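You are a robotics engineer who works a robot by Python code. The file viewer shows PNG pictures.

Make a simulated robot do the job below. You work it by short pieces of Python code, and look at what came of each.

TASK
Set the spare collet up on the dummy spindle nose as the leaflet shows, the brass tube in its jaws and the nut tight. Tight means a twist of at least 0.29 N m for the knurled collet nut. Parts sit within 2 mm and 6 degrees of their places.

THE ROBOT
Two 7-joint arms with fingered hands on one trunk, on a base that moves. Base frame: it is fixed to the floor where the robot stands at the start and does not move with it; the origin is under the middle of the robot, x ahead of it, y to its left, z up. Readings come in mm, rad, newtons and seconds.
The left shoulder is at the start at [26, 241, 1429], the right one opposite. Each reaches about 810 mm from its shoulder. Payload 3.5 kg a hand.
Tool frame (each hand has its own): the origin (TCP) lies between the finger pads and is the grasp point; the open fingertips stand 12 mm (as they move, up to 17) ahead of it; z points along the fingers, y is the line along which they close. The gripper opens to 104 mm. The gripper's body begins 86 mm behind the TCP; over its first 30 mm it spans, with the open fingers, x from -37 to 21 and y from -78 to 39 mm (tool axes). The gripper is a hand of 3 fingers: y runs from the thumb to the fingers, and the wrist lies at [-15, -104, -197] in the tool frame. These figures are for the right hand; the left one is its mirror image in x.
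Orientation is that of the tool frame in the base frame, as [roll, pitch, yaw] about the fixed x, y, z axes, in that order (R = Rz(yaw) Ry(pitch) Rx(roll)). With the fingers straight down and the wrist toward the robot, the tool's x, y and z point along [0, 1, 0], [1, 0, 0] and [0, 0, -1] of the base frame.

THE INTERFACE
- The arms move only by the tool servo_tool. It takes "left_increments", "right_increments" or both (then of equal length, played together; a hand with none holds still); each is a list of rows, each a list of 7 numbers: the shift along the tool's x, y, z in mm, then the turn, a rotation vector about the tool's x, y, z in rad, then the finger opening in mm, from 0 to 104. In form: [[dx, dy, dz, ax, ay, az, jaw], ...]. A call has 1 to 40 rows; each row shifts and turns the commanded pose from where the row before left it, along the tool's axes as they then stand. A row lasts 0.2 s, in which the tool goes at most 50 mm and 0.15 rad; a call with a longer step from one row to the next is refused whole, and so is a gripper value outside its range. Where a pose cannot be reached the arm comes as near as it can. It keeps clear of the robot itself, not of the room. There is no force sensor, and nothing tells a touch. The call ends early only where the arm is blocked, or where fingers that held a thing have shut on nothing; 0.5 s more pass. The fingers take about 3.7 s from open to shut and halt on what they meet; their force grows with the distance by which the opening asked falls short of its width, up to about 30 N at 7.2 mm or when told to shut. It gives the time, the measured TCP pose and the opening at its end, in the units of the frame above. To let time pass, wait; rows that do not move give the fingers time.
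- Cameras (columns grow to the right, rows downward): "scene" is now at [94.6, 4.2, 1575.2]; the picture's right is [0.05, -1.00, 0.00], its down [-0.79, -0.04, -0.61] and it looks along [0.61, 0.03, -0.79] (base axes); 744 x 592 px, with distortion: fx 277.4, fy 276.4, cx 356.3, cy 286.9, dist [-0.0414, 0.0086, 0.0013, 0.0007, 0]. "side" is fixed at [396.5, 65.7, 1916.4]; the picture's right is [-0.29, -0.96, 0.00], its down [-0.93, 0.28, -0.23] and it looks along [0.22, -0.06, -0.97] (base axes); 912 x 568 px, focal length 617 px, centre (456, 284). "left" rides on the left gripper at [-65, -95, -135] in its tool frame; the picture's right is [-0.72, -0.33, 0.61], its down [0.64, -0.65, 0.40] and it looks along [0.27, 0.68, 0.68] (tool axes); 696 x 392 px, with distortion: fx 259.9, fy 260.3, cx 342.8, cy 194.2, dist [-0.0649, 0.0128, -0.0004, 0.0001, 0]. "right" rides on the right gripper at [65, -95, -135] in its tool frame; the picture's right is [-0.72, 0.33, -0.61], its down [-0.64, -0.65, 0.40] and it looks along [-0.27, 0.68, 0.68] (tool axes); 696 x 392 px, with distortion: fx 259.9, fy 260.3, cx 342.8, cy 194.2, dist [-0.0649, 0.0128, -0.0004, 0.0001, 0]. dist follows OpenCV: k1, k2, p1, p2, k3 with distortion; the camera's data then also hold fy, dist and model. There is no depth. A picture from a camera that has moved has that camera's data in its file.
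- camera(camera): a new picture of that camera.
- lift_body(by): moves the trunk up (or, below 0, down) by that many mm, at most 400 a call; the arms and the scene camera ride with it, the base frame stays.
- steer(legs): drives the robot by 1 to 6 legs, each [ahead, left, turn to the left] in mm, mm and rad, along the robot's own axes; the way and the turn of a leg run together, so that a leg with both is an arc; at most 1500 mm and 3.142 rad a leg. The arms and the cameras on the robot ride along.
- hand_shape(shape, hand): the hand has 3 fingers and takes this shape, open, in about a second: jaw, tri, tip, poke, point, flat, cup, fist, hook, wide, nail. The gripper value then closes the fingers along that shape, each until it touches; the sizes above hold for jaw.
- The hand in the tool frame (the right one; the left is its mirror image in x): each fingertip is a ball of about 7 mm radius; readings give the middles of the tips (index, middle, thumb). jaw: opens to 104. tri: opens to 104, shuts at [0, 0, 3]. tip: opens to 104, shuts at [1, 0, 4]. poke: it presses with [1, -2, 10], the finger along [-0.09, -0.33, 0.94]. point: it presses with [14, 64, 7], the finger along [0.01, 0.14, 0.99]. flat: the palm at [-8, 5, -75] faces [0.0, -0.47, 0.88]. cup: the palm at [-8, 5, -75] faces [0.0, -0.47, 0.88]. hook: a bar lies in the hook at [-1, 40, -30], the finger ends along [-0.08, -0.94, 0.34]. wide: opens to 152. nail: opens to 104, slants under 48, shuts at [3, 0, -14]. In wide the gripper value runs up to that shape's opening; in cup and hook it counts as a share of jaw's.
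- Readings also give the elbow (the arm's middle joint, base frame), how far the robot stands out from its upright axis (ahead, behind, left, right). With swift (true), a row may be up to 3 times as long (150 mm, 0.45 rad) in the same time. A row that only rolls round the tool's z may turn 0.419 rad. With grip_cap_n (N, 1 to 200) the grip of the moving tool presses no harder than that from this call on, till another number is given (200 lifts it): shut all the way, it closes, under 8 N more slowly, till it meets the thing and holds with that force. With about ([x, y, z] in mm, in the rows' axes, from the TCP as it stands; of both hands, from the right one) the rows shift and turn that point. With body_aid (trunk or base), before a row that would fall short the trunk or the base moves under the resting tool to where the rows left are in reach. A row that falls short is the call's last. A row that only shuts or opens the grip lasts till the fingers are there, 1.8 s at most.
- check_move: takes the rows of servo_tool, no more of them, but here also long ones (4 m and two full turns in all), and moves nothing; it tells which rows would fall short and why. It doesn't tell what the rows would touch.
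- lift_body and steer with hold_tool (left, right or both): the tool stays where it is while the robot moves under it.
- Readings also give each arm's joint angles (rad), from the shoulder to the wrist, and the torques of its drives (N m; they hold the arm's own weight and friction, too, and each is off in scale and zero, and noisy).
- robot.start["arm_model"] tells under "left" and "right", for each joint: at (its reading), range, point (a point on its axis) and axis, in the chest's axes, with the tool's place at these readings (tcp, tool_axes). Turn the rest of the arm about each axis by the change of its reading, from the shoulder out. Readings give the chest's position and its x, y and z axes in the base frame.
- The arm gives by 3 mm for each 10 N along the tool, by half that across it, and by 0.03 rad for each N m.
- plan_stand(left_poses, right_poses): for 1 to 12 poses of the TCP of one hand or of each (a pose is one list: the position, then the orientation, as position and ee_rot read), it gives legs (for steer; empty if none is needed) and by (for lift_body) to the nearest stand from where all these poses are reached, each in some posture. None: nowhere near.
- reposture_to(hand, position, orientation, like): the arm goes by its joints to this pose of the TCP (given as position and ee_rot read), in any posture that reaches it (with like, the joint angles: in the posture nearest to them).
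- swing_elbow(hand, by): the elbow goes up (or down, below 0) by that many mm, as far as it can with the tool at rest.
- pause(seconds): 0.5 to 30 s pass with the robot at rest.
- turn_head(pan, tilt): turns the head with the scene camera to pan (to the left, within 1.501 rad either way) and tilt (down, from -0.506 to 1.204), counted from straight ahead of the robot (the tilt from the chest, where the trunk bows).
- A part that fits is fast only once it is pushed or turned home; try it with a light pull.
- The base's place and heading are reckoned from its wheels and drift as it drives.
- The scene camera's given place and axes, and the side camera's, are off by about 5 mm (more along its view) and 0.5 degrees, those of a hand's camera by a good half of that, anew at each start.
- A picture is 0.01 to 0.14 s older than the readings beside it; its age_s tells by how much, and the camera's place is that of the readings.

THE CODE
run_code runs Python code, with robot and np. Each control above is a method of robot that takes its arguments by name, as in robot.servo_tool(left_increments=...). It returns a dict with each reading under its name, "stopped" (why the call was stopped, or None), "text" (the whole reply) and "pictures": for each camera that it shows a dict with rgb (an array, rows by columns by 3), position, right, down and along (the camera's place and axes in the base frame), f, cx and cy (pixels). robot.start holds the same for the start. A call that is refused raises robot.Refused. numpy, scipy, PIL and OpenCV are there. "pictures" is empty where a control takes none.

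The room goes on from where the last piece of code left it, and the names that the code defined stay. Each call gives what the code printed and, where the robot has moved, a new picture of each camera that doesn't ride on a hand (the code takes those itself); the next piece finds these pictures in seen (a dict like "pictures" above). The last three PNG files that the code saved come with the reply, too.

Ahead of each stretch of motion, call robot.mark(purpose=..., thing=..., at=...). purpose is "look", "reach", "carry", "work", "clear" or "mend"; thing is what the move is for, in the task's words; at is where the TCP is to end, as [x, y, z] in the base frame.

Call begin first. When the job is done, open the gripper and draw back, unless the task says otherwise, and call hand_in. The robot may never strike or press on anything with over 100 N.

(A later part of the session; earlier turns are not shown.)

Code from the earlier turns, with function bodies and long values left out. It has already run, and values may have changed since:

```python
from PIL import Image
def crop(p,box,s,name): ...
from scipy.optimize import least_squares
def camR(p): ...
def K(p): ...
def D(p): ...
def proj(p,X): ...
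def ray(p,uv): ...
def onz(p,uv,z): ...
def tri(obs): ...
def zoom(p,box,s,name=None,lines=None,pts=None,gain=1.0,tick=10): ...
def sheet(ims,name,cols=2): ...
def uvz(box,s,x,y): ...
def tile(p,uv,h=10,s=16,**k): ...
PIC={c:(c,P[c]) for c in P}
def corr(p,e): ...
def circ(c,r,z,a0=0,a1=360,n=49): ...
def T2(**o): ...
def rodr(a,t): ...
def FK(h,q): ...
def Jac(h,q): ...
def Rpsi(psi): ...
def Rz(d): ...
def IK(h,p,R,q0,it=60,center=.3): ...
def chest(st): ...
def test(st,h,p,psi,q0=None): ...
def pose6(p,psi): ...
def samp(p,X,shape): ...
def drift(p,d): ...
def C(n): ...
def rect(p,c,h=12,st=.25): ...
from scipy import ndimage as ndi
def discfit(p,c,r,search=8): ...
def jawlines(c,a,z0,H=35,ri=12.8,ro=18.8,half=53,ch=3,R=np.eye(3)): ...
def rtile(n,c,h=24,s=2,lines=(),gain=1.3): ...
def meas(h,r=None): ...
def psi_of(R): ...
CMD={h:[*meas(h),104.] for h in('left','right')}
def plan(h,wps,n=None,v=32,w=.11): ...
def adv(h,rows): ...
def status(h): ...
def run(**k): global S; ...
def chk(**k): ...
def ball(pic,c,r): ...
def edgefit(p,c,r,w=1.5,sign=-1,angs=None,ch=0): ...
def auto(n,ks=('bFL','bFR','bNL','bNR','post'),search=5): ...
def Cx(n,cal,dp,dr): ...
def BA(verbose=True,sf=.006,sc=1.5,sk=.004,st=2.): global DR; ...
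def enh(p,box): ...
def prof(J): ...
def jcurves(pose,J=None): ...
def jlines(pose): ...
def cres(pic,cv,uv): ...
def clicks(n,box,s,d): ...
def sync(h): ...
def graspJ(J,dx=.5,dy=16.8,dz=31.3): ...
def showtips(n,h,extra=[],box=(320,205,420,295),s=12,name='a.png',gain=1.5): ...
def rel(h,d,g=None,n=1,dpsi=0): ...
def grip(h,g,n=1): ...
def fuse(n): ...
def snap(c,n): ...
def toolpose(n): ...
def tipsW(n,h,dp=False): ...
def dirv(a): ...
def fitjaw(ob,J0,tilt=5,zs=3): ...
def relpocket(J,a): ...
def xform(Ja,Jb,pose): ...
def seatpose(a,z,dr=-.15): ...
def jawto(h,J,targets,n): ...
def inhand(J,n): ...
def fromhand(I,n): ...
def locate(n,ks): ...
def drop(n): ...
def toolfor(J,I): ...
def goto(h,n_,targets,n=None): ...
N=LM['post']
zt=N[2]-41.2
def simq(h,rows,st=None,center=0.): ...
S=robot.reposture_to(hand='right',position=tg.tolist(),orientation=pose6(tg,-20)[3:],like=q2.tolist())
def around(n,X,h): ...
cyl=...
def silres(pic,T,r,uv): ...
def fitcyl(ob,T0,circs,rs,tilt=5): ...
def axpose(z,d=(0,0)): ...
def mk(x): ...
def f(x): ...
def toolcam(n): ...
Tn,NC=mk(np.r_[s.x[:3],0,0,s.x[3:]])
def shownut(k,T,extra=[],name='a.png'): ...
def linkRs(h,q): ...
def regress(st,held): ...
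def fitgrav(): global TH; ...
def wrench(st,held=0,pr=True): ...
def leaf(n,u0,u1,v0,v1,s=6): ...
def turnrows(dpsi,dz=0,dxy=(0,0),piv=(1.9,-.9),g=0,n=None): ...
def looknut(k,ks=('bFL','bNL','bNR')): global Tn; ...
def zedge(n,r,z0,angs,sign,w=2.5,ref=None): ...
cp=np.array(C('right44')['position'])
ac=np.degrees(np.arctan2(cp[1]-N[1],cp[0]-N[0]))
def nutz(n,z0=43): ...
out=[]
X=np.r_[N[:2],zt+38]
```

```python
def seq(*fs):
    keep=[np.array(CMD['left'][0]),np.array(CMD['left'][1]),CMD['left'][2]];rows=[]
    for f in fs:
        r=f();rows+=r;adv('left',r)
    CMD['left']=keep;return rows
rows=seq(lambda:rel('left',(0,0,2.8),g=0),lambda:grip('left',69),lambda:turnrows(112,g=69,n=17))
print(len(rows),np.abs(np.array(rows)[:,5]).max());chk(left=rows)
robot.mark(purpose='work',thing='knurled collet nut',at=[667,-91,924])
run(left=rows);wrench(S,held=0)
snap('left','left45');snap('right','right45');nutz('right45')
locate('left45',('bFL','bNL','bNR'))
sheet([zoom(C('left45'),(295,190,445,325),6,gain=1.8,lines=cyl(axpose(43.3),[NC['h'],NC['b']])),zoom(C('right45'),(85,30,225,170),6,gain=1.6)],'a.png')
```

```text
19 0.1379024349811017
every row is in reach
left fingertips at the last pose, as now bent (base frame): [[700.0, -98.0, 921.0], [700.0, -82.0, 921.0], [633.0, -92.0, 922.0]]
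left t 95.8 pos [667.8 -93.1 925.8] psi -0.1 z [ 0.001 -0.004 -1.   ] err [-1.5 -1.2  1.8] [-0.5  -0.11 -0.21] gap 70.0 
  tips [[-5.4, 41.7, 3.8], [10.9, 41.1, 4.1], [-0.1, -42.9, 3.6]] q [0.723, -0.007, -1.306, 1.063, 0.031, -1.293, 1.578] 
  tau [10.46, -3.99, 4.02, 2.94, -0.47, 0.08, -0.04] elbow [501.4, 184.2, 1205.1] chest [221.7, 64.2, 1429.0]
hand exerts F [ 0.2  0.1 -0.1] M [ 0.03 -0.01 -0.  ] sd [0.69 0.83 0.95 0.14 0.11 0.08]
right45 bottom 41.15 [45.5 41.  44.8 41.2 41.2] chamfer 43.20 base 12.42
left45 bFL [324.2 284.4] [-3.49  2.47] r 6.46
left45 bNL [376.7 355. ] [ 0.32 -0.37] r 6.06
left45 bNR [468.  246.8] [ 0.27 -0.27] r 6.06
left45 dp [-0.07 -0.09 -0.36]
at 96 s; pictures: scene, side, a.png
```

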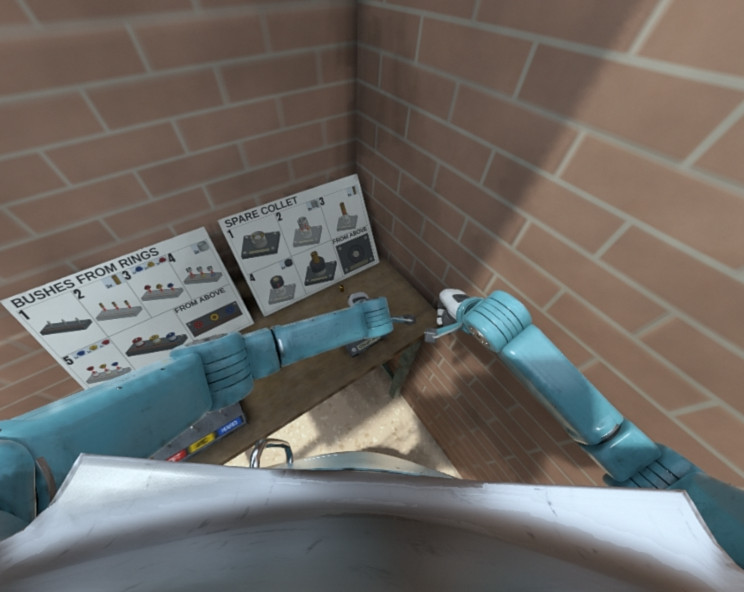

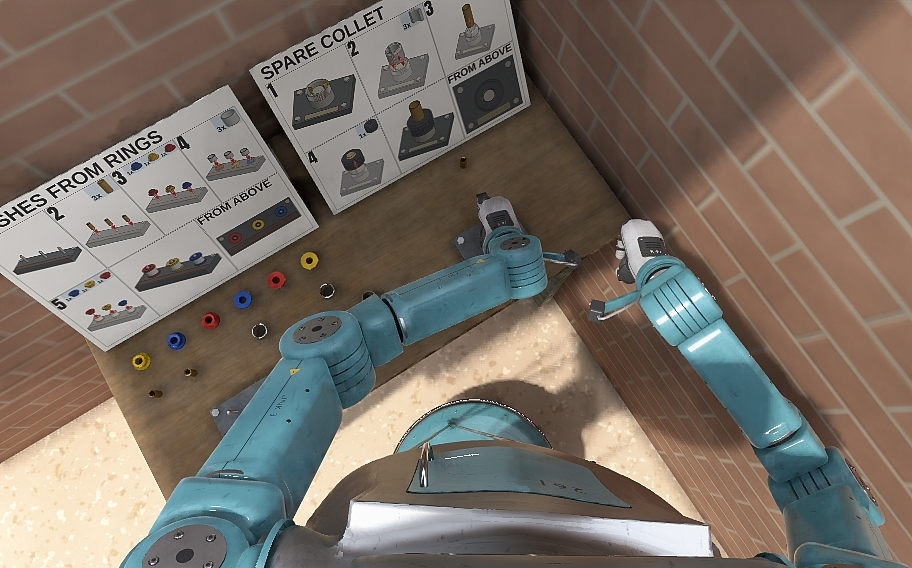

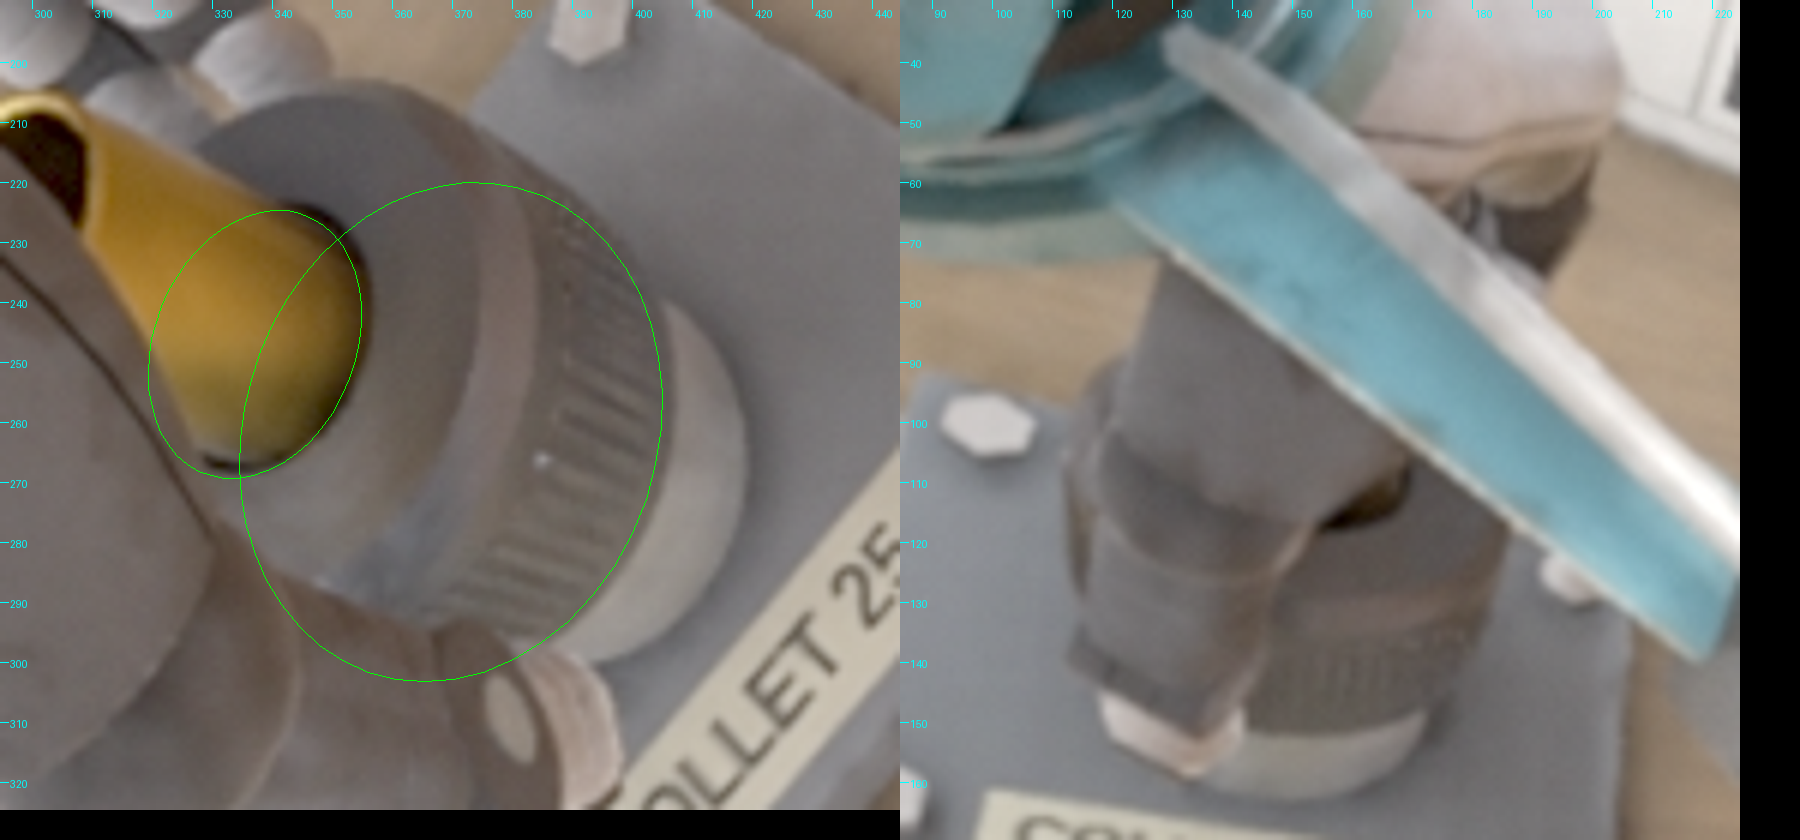

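```python
rows=seq(lambda:grip('left',0),lambda:rel('left',(0,0,-1.8),g=0),lambda:turnrows(-112,dz=-.5,n=18))
chk(left=rows)
run(left=rows,grip_cap_n=15);wrench(S,held=0)
def look2(k,ks=('bNL','bFL'),z0=41):
    snap('left','left%d'%k);snap('right','right%d'%k);z=nutz('right%d'%k,z0);locate('left%d'%k,ks)
    sheet([zoom(C('left%d'%k),(295,190,445,325),6,gain=1.8,lines=cyl(axpose(z+2),[NC['h'],NC['b']])),zoom(C('right%d'%k),(85,30,225,170),6,gain=1.6)],'a.png');return z
look2(46)
```

```text
every row is in reach
left fingertips at the last pose, as now bent (base frame): [[643.0, -127.0, 919.0], [660.0, -133.0, 919.0], [681.0, -51.0, 920.0]]
left t 101.4 pos [666.1 -91.4 922.3] psi -111.8 z [ 0.01  -0.005 -1.   ] err [-0.2 -1.2  0.6] [-0.24 -0.29  0.07] gap 50.2 
  tips [[-6.7, 32.1, 3.8], [11.2, 31.3, 4.2], [1.5, -35.1, 3.6]] q [0.984, 0.061, -1.501, 0.59, 1.922, -0.843, -1.429] 
  tau [11.45, -1.63, 2.38, 1.01, 0.29, -0.59, 0.03] elbow [554.2, 183.4, 1258.0] chest [222.6, 63.0, 1428.9]
hand exerts F [-2.2  1.8 -3. ] M [ 0.08 -0.02 -0.03] sd [0.66 0.73 0.94 0.12 0.14 0.09]
right46 bottom 40.37 [40.  39.9 40.7 40.5 40.4] chamfer 39.85 base 12.40
left46 bNL [463.4 233.5] [ 0.27 -0.21] r 6.00
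left46 bFL [427.2 349.2] [-0.39 -0.56] r 5.96
left46 dp [-0.19 -0.13 -1.12]
at 101 s; pictures: scene, side, a.png
```

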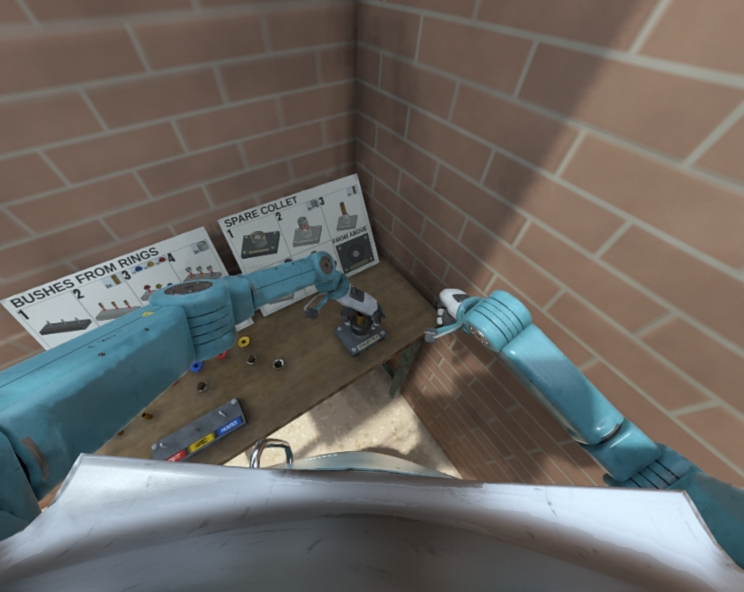

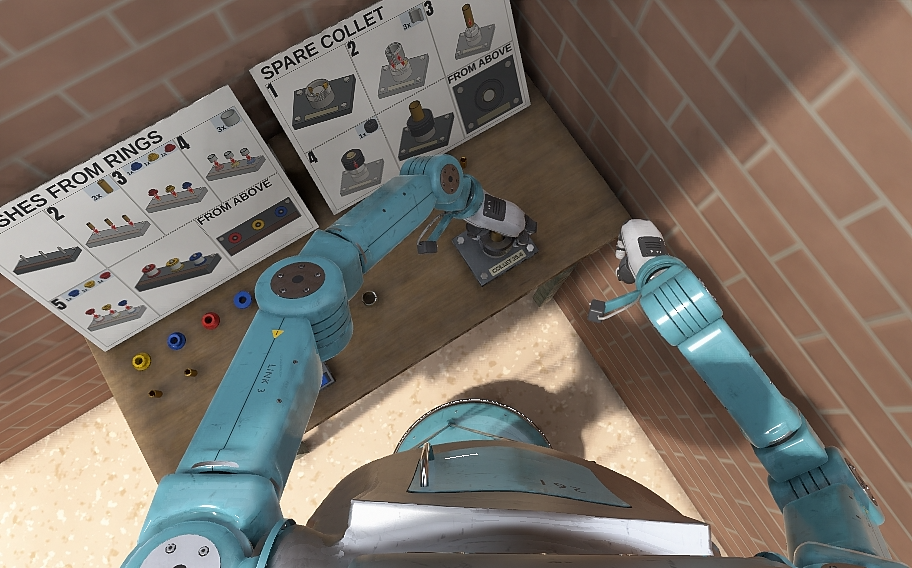

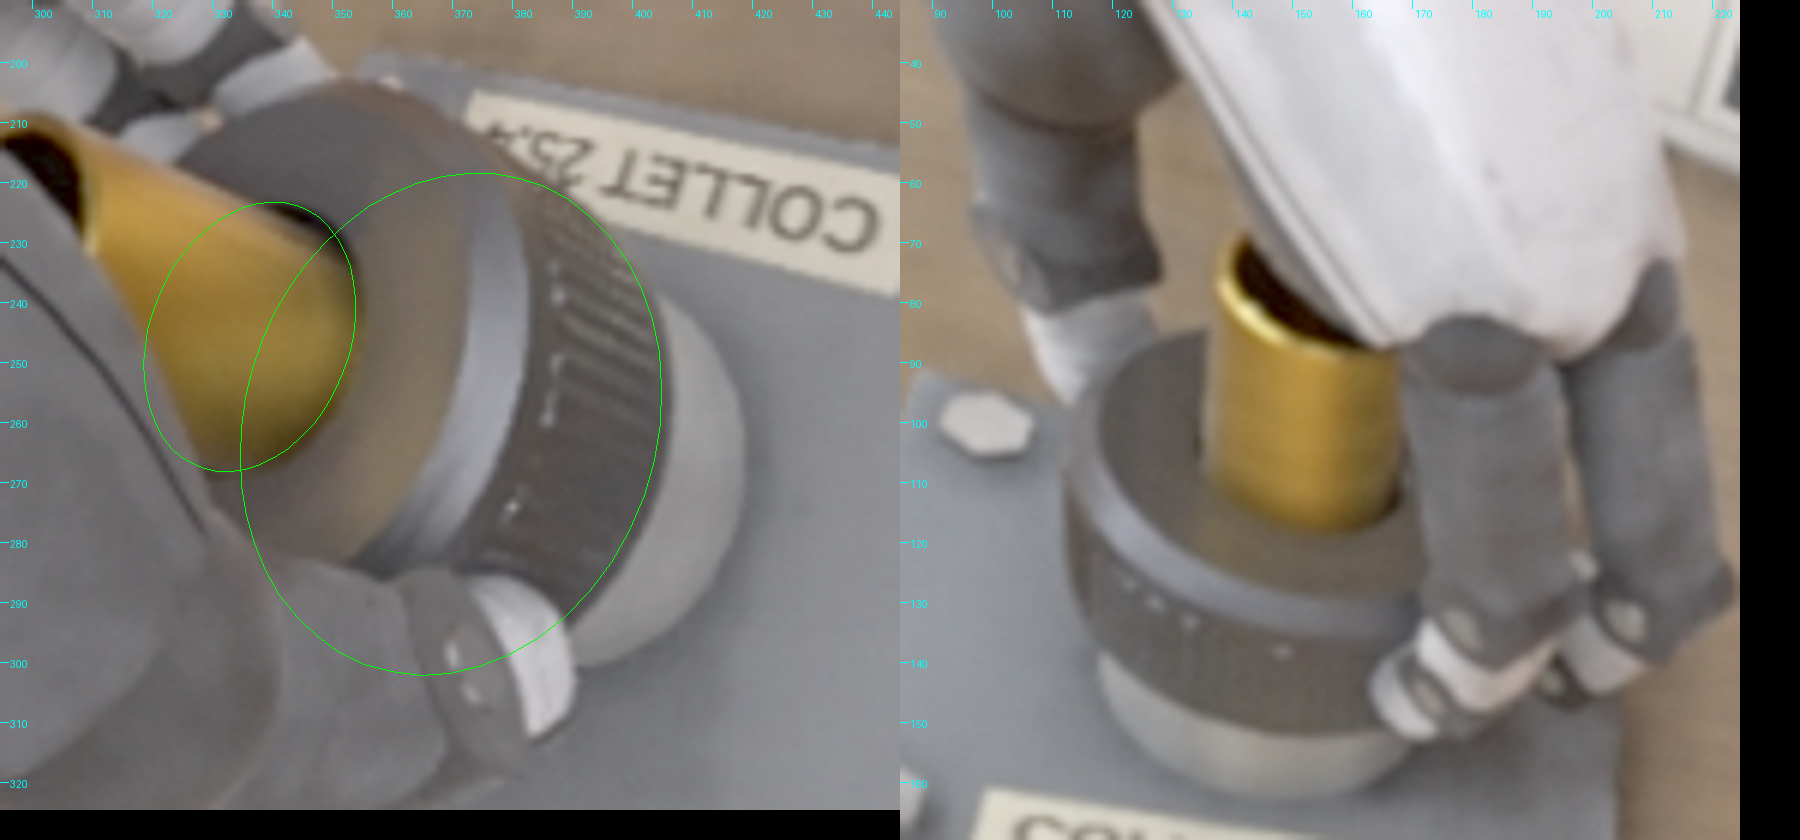

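```python
def stroke(d=112,up=1.6,dn=2.2,n=17,nb=16):
    def fw():
        r=np.array(turnrows(-d,dz=-(dn-up),n=n));r[:3,2]+=up/3;return r.tolist()
    back=-np.degrees(np.arctan2(CMD['left'][1][1,1],CMD['left'][1][0,1]))
    rows=seq(lambda:grip('left',69),lambda:turnrows(back,dz=up,g=69,n=nb),lambda:grip('left',0),fw)
    return rows
rows=stroke();print(len(rows),np.abs(np.array(rows)[:,5]).max());chk(left=rows)
run(left=rows,grip_cap_n=15);wrench(S,held=0);look2(47,z0=40)
```

```text
35 0.14608742140327985
every row is in reach
left fingertips at the last pose, as now bent (base frame): [[647.0, -118.0, 919.0], [663.0, -125.0, 919.0], [679.0, -59.0, 920.0]]
left t 111.0 pos [665.8 -91.2 922.5] psi -112.5 z [ 0.008 -0.006 -1.   ] err [-0.5 -1.1  1.4] [-0.33 -0.19 -0.46] gap 50.2 
  tips [[-6.7, 32.1, 3.8], [11.2, 31.3, 4.2], [1.5, -35.1, 3.6]] q [1.0, 0.059, -1.555, 0.585, 1.981, -0.833, -1.445] 
  tau [12.22, -0.91, 2.33, 0.27, 0.06, -0.23, -0.1] elbow [558.3, 183.6, 1261.4] chest [222.4, 63.0, 1428.9]
hand exerts F [-0.2  1.6 -3.8] M [ 0.06 -0.01 -0.09] sd [0.65 0.73 0.94 0.12 0.14 0.09]
right47 bottom 39.45 [38.7 39.1 39.7 39.4 39.8] chamfer 39.30 base 12.30
left47 bNL [462.9 233.7] [ 0.54 -0.16] r 6.00
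left47 bFL [427.1 349.3] [-0.07 -0.76] r 5.93
left47 dp [-0.03 -0.32 -1.2 ]
at 111 s; pictures: scene, side, a.png
```

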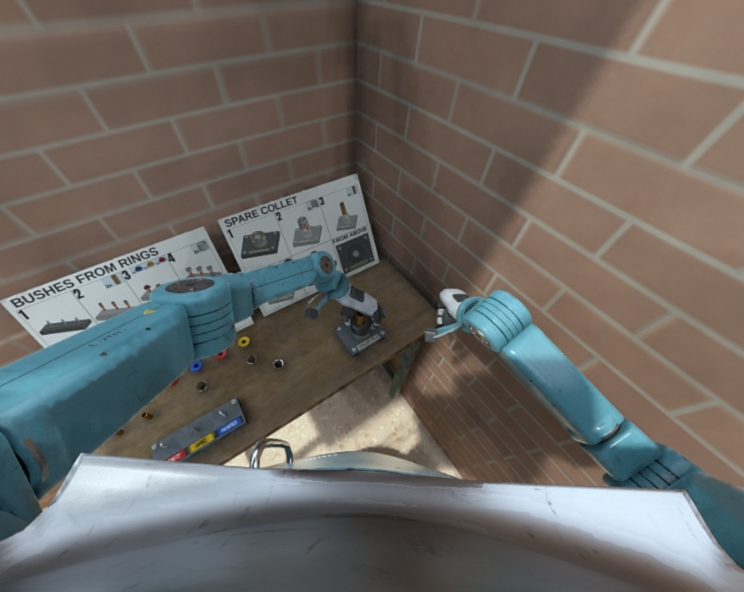

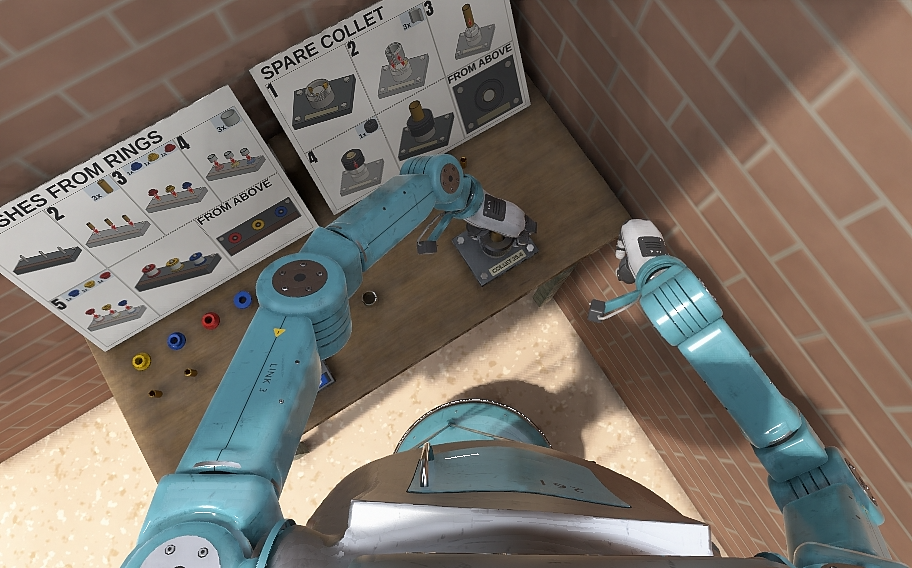

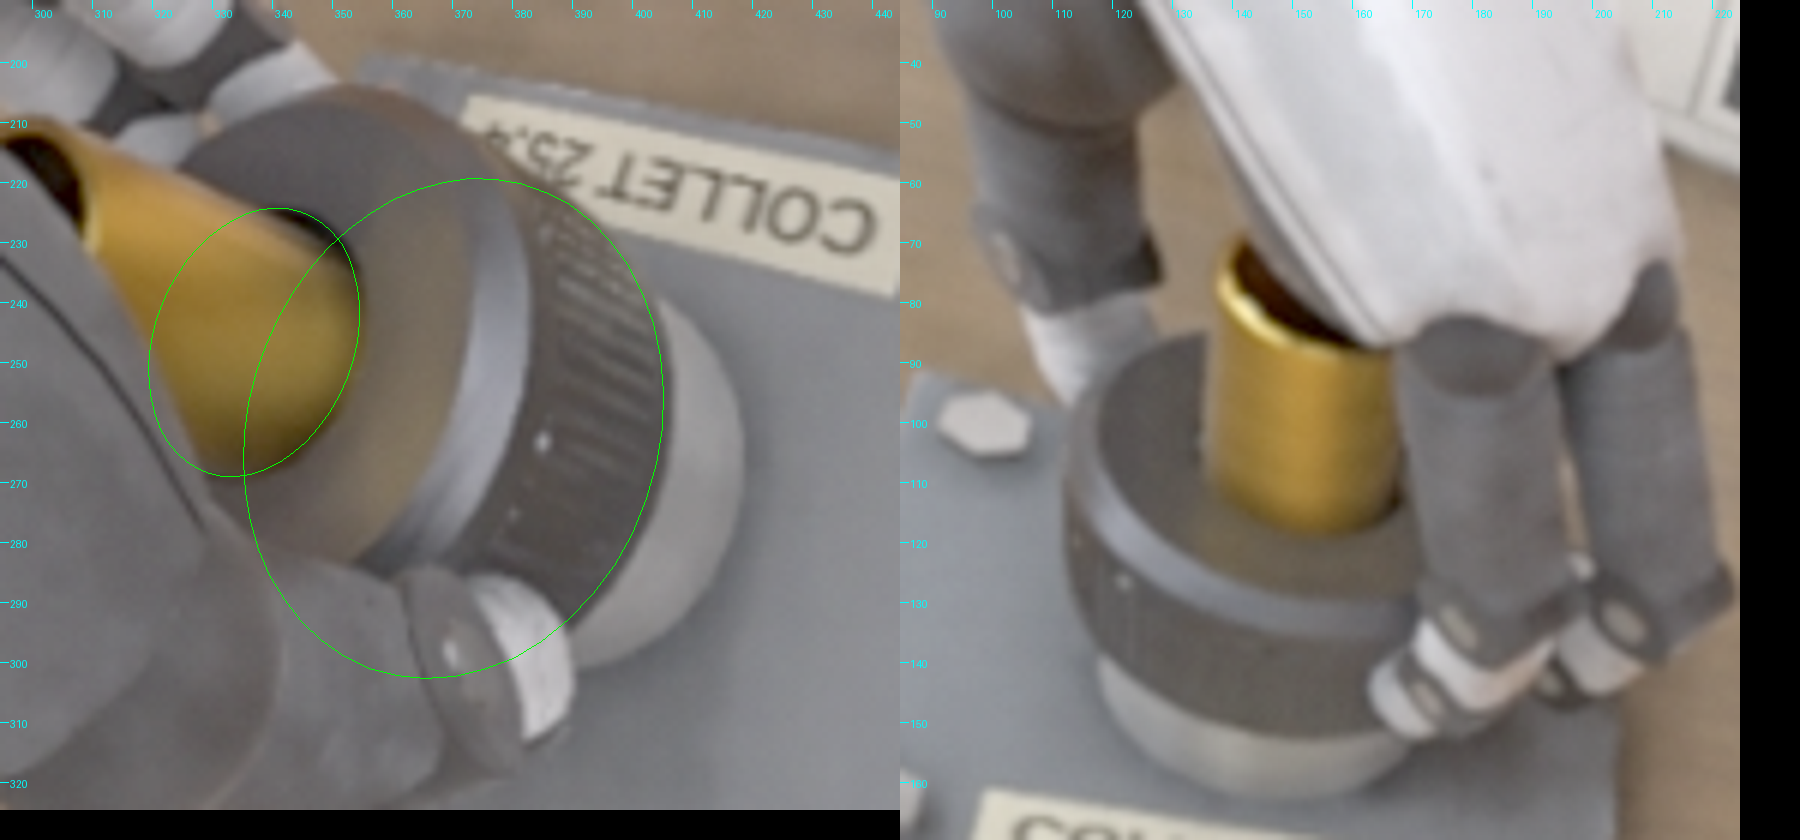

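```python
k=47;HZ=[]
def strokes(m,z0):
    global k
    for i in range(m):
        k+=1;rows=stroke(up=1.2,dn=1.7)
        t=robot.check_move(left_increments=rows)['text']
        if 'every row is in reach' not in t: print(t[-400:]);break
        ok=run(left=rows,grip_cap_n=15);w=wrench(S,held=0);z=look2(k,z0=z0-.6);HZ.append((k,z,w[5]))
        if not ok or abs(w[5])>.22 or z>z0-.2: break
        z0=z
strokes(2,39.45)
```

```text
left t 120.8 pos [666.5 -91.5 922.1] psi -112.1 z [ 0.007 -0.009 -1.   ] err [ 0.2 -1.4  1.5] [-0.49 -0.13 -0.12] gap 49.9 
  tips [[-5.2, 32.1, 4.0], [11.9, 31.2, 3.9], [0.7, -34.2, 2.6]] q [1.0, 0.056, -1.553, 0.576, 1.99, -0.834, -1.454] 
  tau [10.89, -2.53, 3.1, 1.39, 0.61, -0.92, 0.03] elbow [555.7, 184.9, 1261.8] chest [223.0, 63.2, 1429.0]
hand exerts F [-3.5  1.8 -1.3] M [-0.03  0.03 -0.11] sd [0.66 0.73 0.94 0.12 0.14 0.09]
right48 bottom 38.20 [37.6 38.  38.5 38.6 38.1] chamfer 38.15 base 12.17
left48 bNL [463.7 232.8] [ 0.51 -0.25] r 6.00
left48 bFL [428. 349.] [-0.33 -0.44] r 5.96
left48 dp [-0.21 -0.32 -1.24]
left t 130.3 pos [666.1 -90.9 922.1] psi -112.3 z [ 0.006 -0.006 -1.   ] err [-0.2 -0.8  2. ] [-0.34 -0.07 -0.29] gap 50.7 
  tips [[-5.2, 32.1, 4.0], [11.4, 31.5, 3.9], [1.0, -33.8, 3.1]] q [1.002, 0.056, -1.559, 0.578, 1.99, -0.836, -1.45] 
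  tau [11.55, -2.93, 3.37, 1.89, 0.79, -0.55, 0.08] elbow [555.0, 183.8, 1260.9] chest [222.9, 63.2, 1428.8]
hand exerts F [-3.1  0.1 -1.4] M [-0.02 -0.   -0.  ] sd [0.65 0.72 0.94 0.12 0.14 0.09]
right49 bottom 37.72 [37.3 37.2 37.6 37.8 37.9] chamfer 37.65 base 12.25
left49 bNL [462.3 232.8] [ 0.57 -0.25] r 6.04
left49 bFL [427.  348.6] [-0.18 -0.39] r 5.94
left49 dp [-0.11 -0.35 -1.08]
at 130 s; pictures: scene, side, a.png
```

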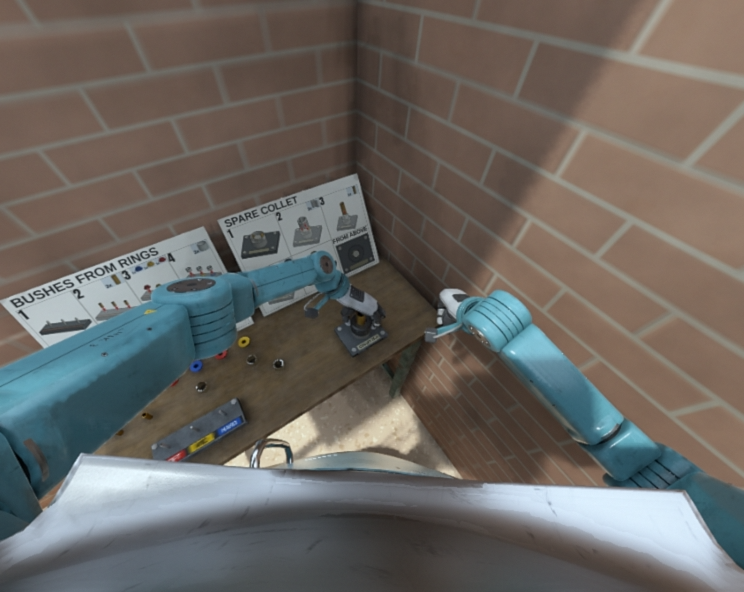

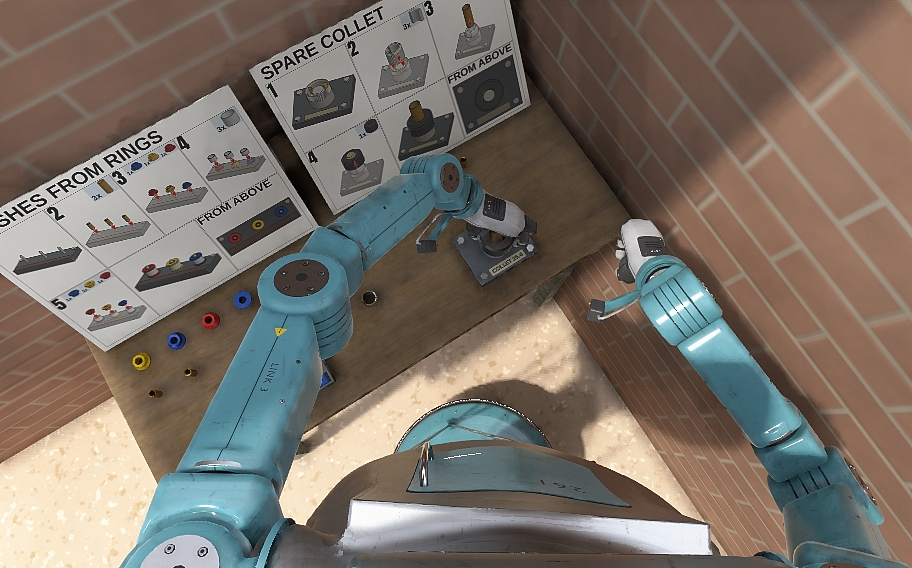

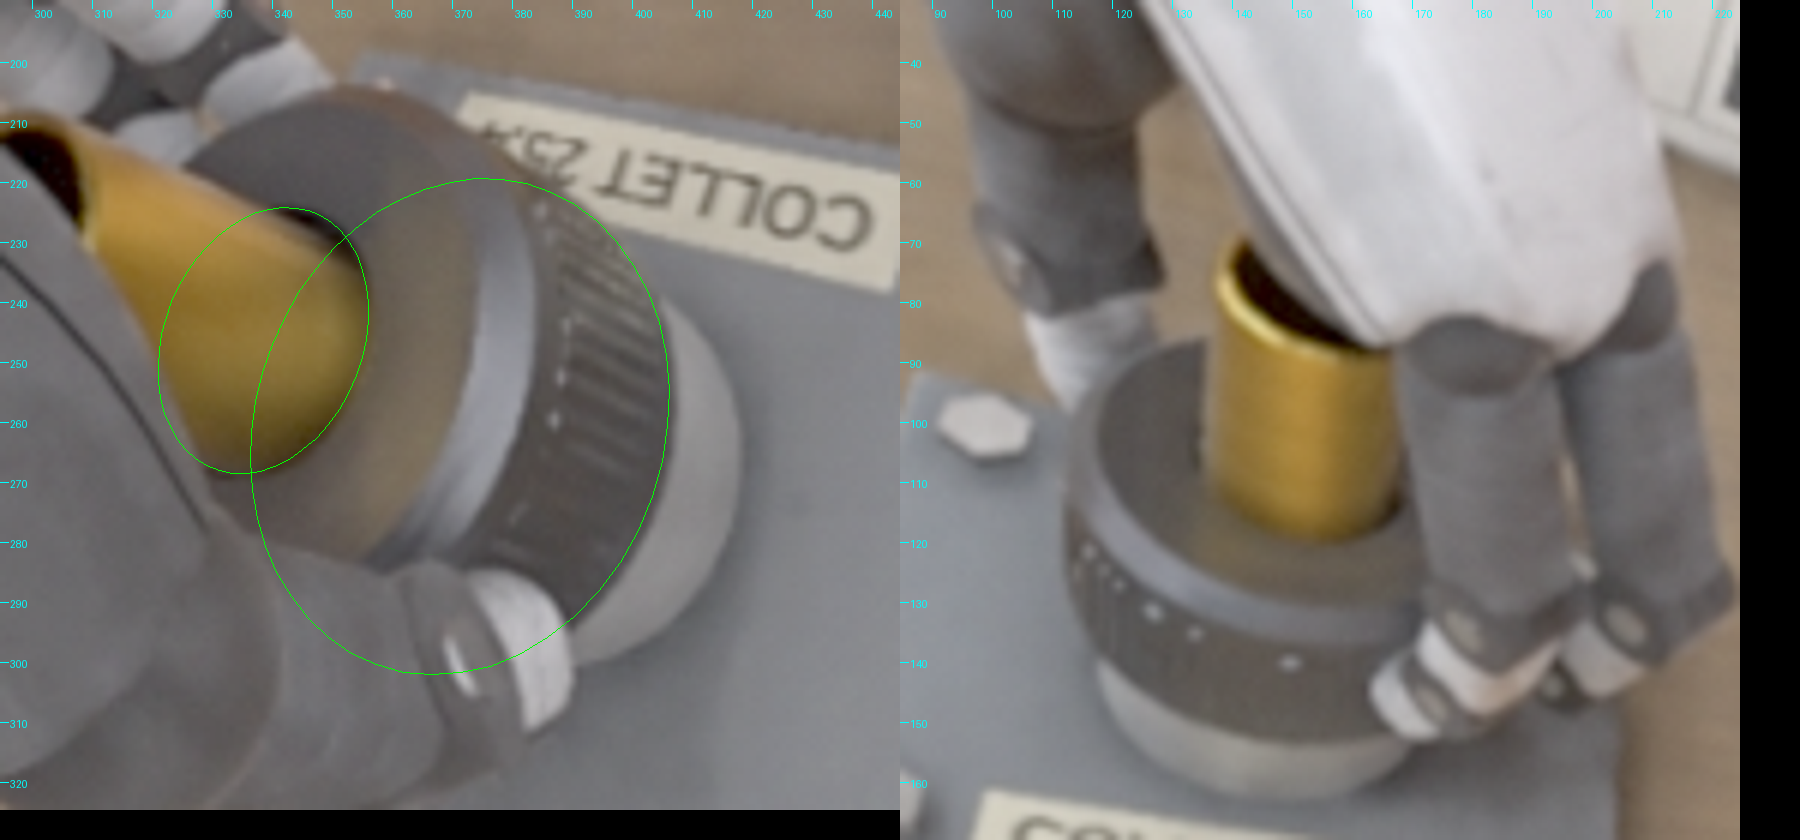

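```python
k+=1;rows=stroke(up=1.2,dn=1.9);chk(left=rows)
run(left=rows,grip_cap_n=12);w=wrench(S,held=0);look2(k,z0=37)
```

```text
every row is in reach
left fingertips at the last pose, as now bent (base frame): [[647.0, -119.0, 920.0], [662.0, -125.0, 920.0], [678.0, -60.0, 921.0]]
left t 139.8 pos [665.9 -91.4 922.8] psi -112.1 z [ 0.009 -0.011 -1.   ] err [-0.4 -1.3  3.4] [-0.58 -0.22 -0.06] gap 50.8 
  tips [[-5.8, 31.7, 3.8], [11.4, 31.5, 3.9], [0.6, -34.7, 2.7]] q [1.0, 0.059, -1.56, 0.583, 1.991, -0.827, -1.449] 
  tau [11.48, -3.74, 3.56, 1.77, 0.74, -0.09, -0.06] elbow [559.7, 186.5, 1260.0] chest [221.5, 64.2, 1429.2]
hand exerts F [-1.8 -2.5 -3.7] M [-0.01  0.01 -0.09] sd [0.66 0.73 0.95 0.12 0.14 0.09]
right50 bottom 37.60 [37.  37.1 37.7 37.6 37.6] chamfer 37.40 base 12.37
left50 bNL [463.5 233.9] [0.54 0.1 ] r 6.00
left50 bFL [427.6 349.7] [-0.18 -0.22] r 5.97
left50 dp [-0.27 -0.44 -0.98]
at 140 s; pictures: scene, side, a.png
```

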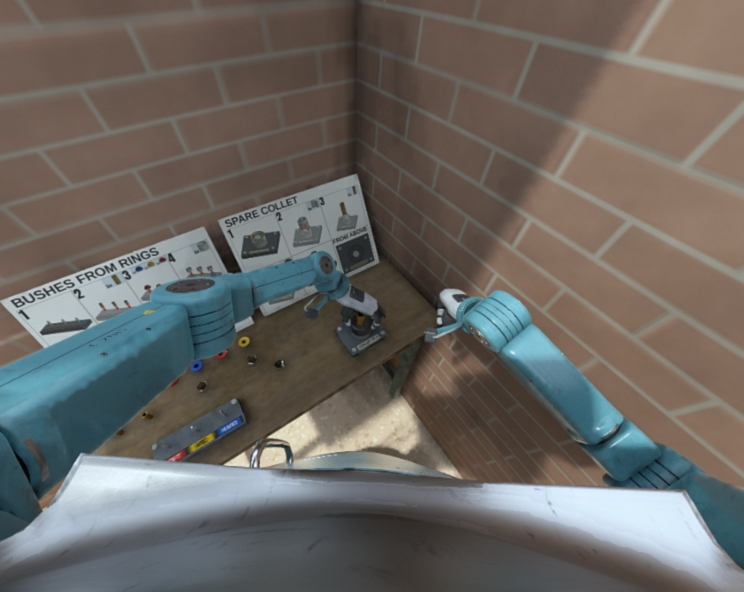

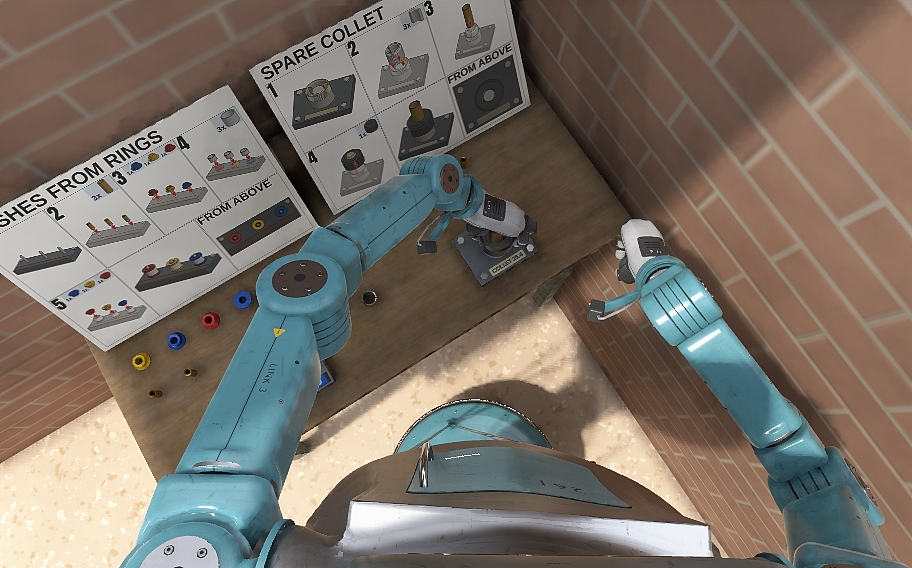

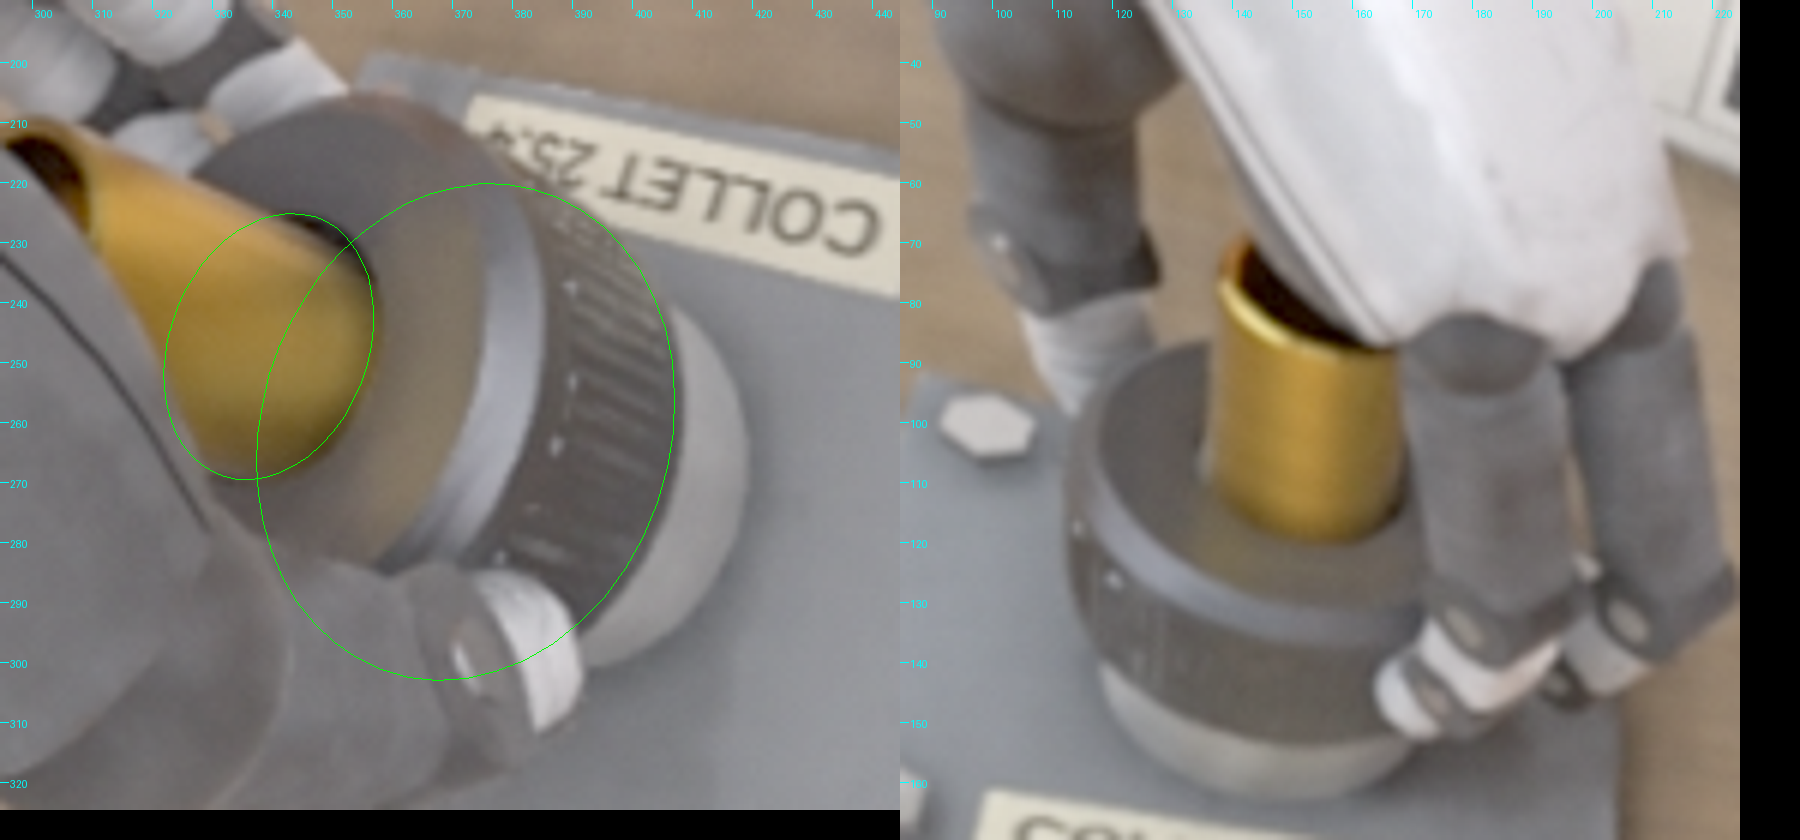

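```python
def curve_edges(p,X,sign,w=2.2):
    uv=proj(p,X);t=np.gradient(uv,axis=0);nrm=np.c_[t[:,1],-t[:,0]];nrm/=np.linalg.norm(nrm,axis=1)[:,None]
    s=np.arange(-w,w+.01,.05);Q=uv[:,None]+s[None,:,None]*nrm[:,None]
    im=p['rgb'].astype(float);d=0
    for ch in range(3):
        g=ndi.map_coordinates(im[...,ch],[Q[...,1].ravel(),Q[...,0].ravel()],order=3).reshape(Q.shape[:2])
        d=d+ndi.uniform_filter1d(ndi.gaussian_filter1d(g,8,axis=1,order=1,mode='nearest'),3,axis=0)**2
    return uv+s[d.argmax(1)][:,None]*nrm,nrm
def nutfit(k,z0):
    obs=[];ims=[]
    for h in ('left','right'):
        n='%s%d'%(h,k)
        if h=='right':
            import io,contextlib
            with contextlib.redirect_stdout(io.StringIO()): locate(n,('bNL','bNR'))
        p=C(n);cp=np.array(p['position']);a=np.degrees(np.arctan2(cp[1]-N[1],cp[0]-N[0]));dd=np.linalg.norm(cp[:2]-N[:2]);ta=np.degrees(np.arccos(28.7/dd))
        line=lambda an:np.c_[np.full(12,28.7*np.cos(np.radians(an))),np.full(12,28.7*np.sin(np.radians(an))),np.linspace(4,26,12)]
        cs=[circ((0,0),28.7,0,a-40,a+20,25),line(a-ta)] if h=='right' else [circ((0,0),28.7,0,a-30,a+45,25),line(a+ta)]
        pts=[]
        for X in cs:
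            e,nr=curve_edges(p,X+axpose(z0)[0],0);obs.append((p,X,e,nr))
    f=lambda x:np.concatenate([((proj(p,X+axpose(x[2],x[:2])[0])-e)*nr).sum(1) for p,X,e,nr in obs])
    s=least_squares(f,[0,0,z0],loss='soft_l1',f_scale=.2);print(k,s.x.round(2),'rms %.2f'%s.fun.std());return s.x
for kk,z in zip((43,44,46,47,48,49,50),(42.5,42.3,41.5,41,40,39.5,39)): nutfit(kk,z)
```

```text
43 [-1.35  0.28 43.17] rms 0.30
44 [-0.8   0.61 42.07] rms 0.34
46 [-0.71  0.74 41.56] rms 0.25
47 [-0.78  0.73 40.99] rms 0.27
48 [-0.56  0.7  40.06] rms 0.29
49 [-0.61  0.62 39.36] rms 0.25
50 [-0.69  0.78 39.06] rms 0.26
at 140 s; pictures: none, as the robot has not moved
```

```python
k+=1;rows=stroke(up=.6,dn=1.7);chk(left=rows)
run(left=rows,grip_cap_n=12);w=wrench(S,held=0);look2(k,z0=37);nutfit(k,38.3)
```

```text
every row is in reach
left fingertips at the last pose, as now bent (base frame): [[646.0, -119.0, 918.0], [662.0, -125.0, 918.0], [677.0, -59.0, 919.0]]
left t 149.2 pos [666.1 -92.  923.5] psi -111.8 z [ 0.01  -0.012 -1.   ] err [-0.2 -1.9  5.2] [-0.68 -0.3   0.17] gap 50.4 
  tips [[-5.8, 31.7, 3.8], [11.4, 31.5, 3.9], [-1.5, -34.9, 3.2]] q [0.998, 0.049, -1.569, 0.564, 2.009, -0.824, -1.463] 
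  tau [11.6, -3.62, 3.67, 1.62, 0.66, -0.04, -0.05] elbow [553.4, 182.6, 1259.0] chest [221.6, 63.9, 1430.6]
hand exerts F [-1.4 -2.4 -3.5] M [ 0.02  0.   -0.07] sd [0.66 0.73 0.95 0.12 0.14 0.09]
right51 bottom 36.82 [37.1 36.5 36.8 36.8 36.6] chamfer 36.65 base 12.30
left51 bNL [463.8 233.4] [ 0.48 -1.07] r 6.05
left51 bFL [427.2 349.9] [ 0.29 -1.16] r 6.00
left51 dp [ 0.65  0.02 -0.89]
51 [-0.71  0.7  38.55] rms 0.29
at 149 s; pictures: scene, side, a.png
```

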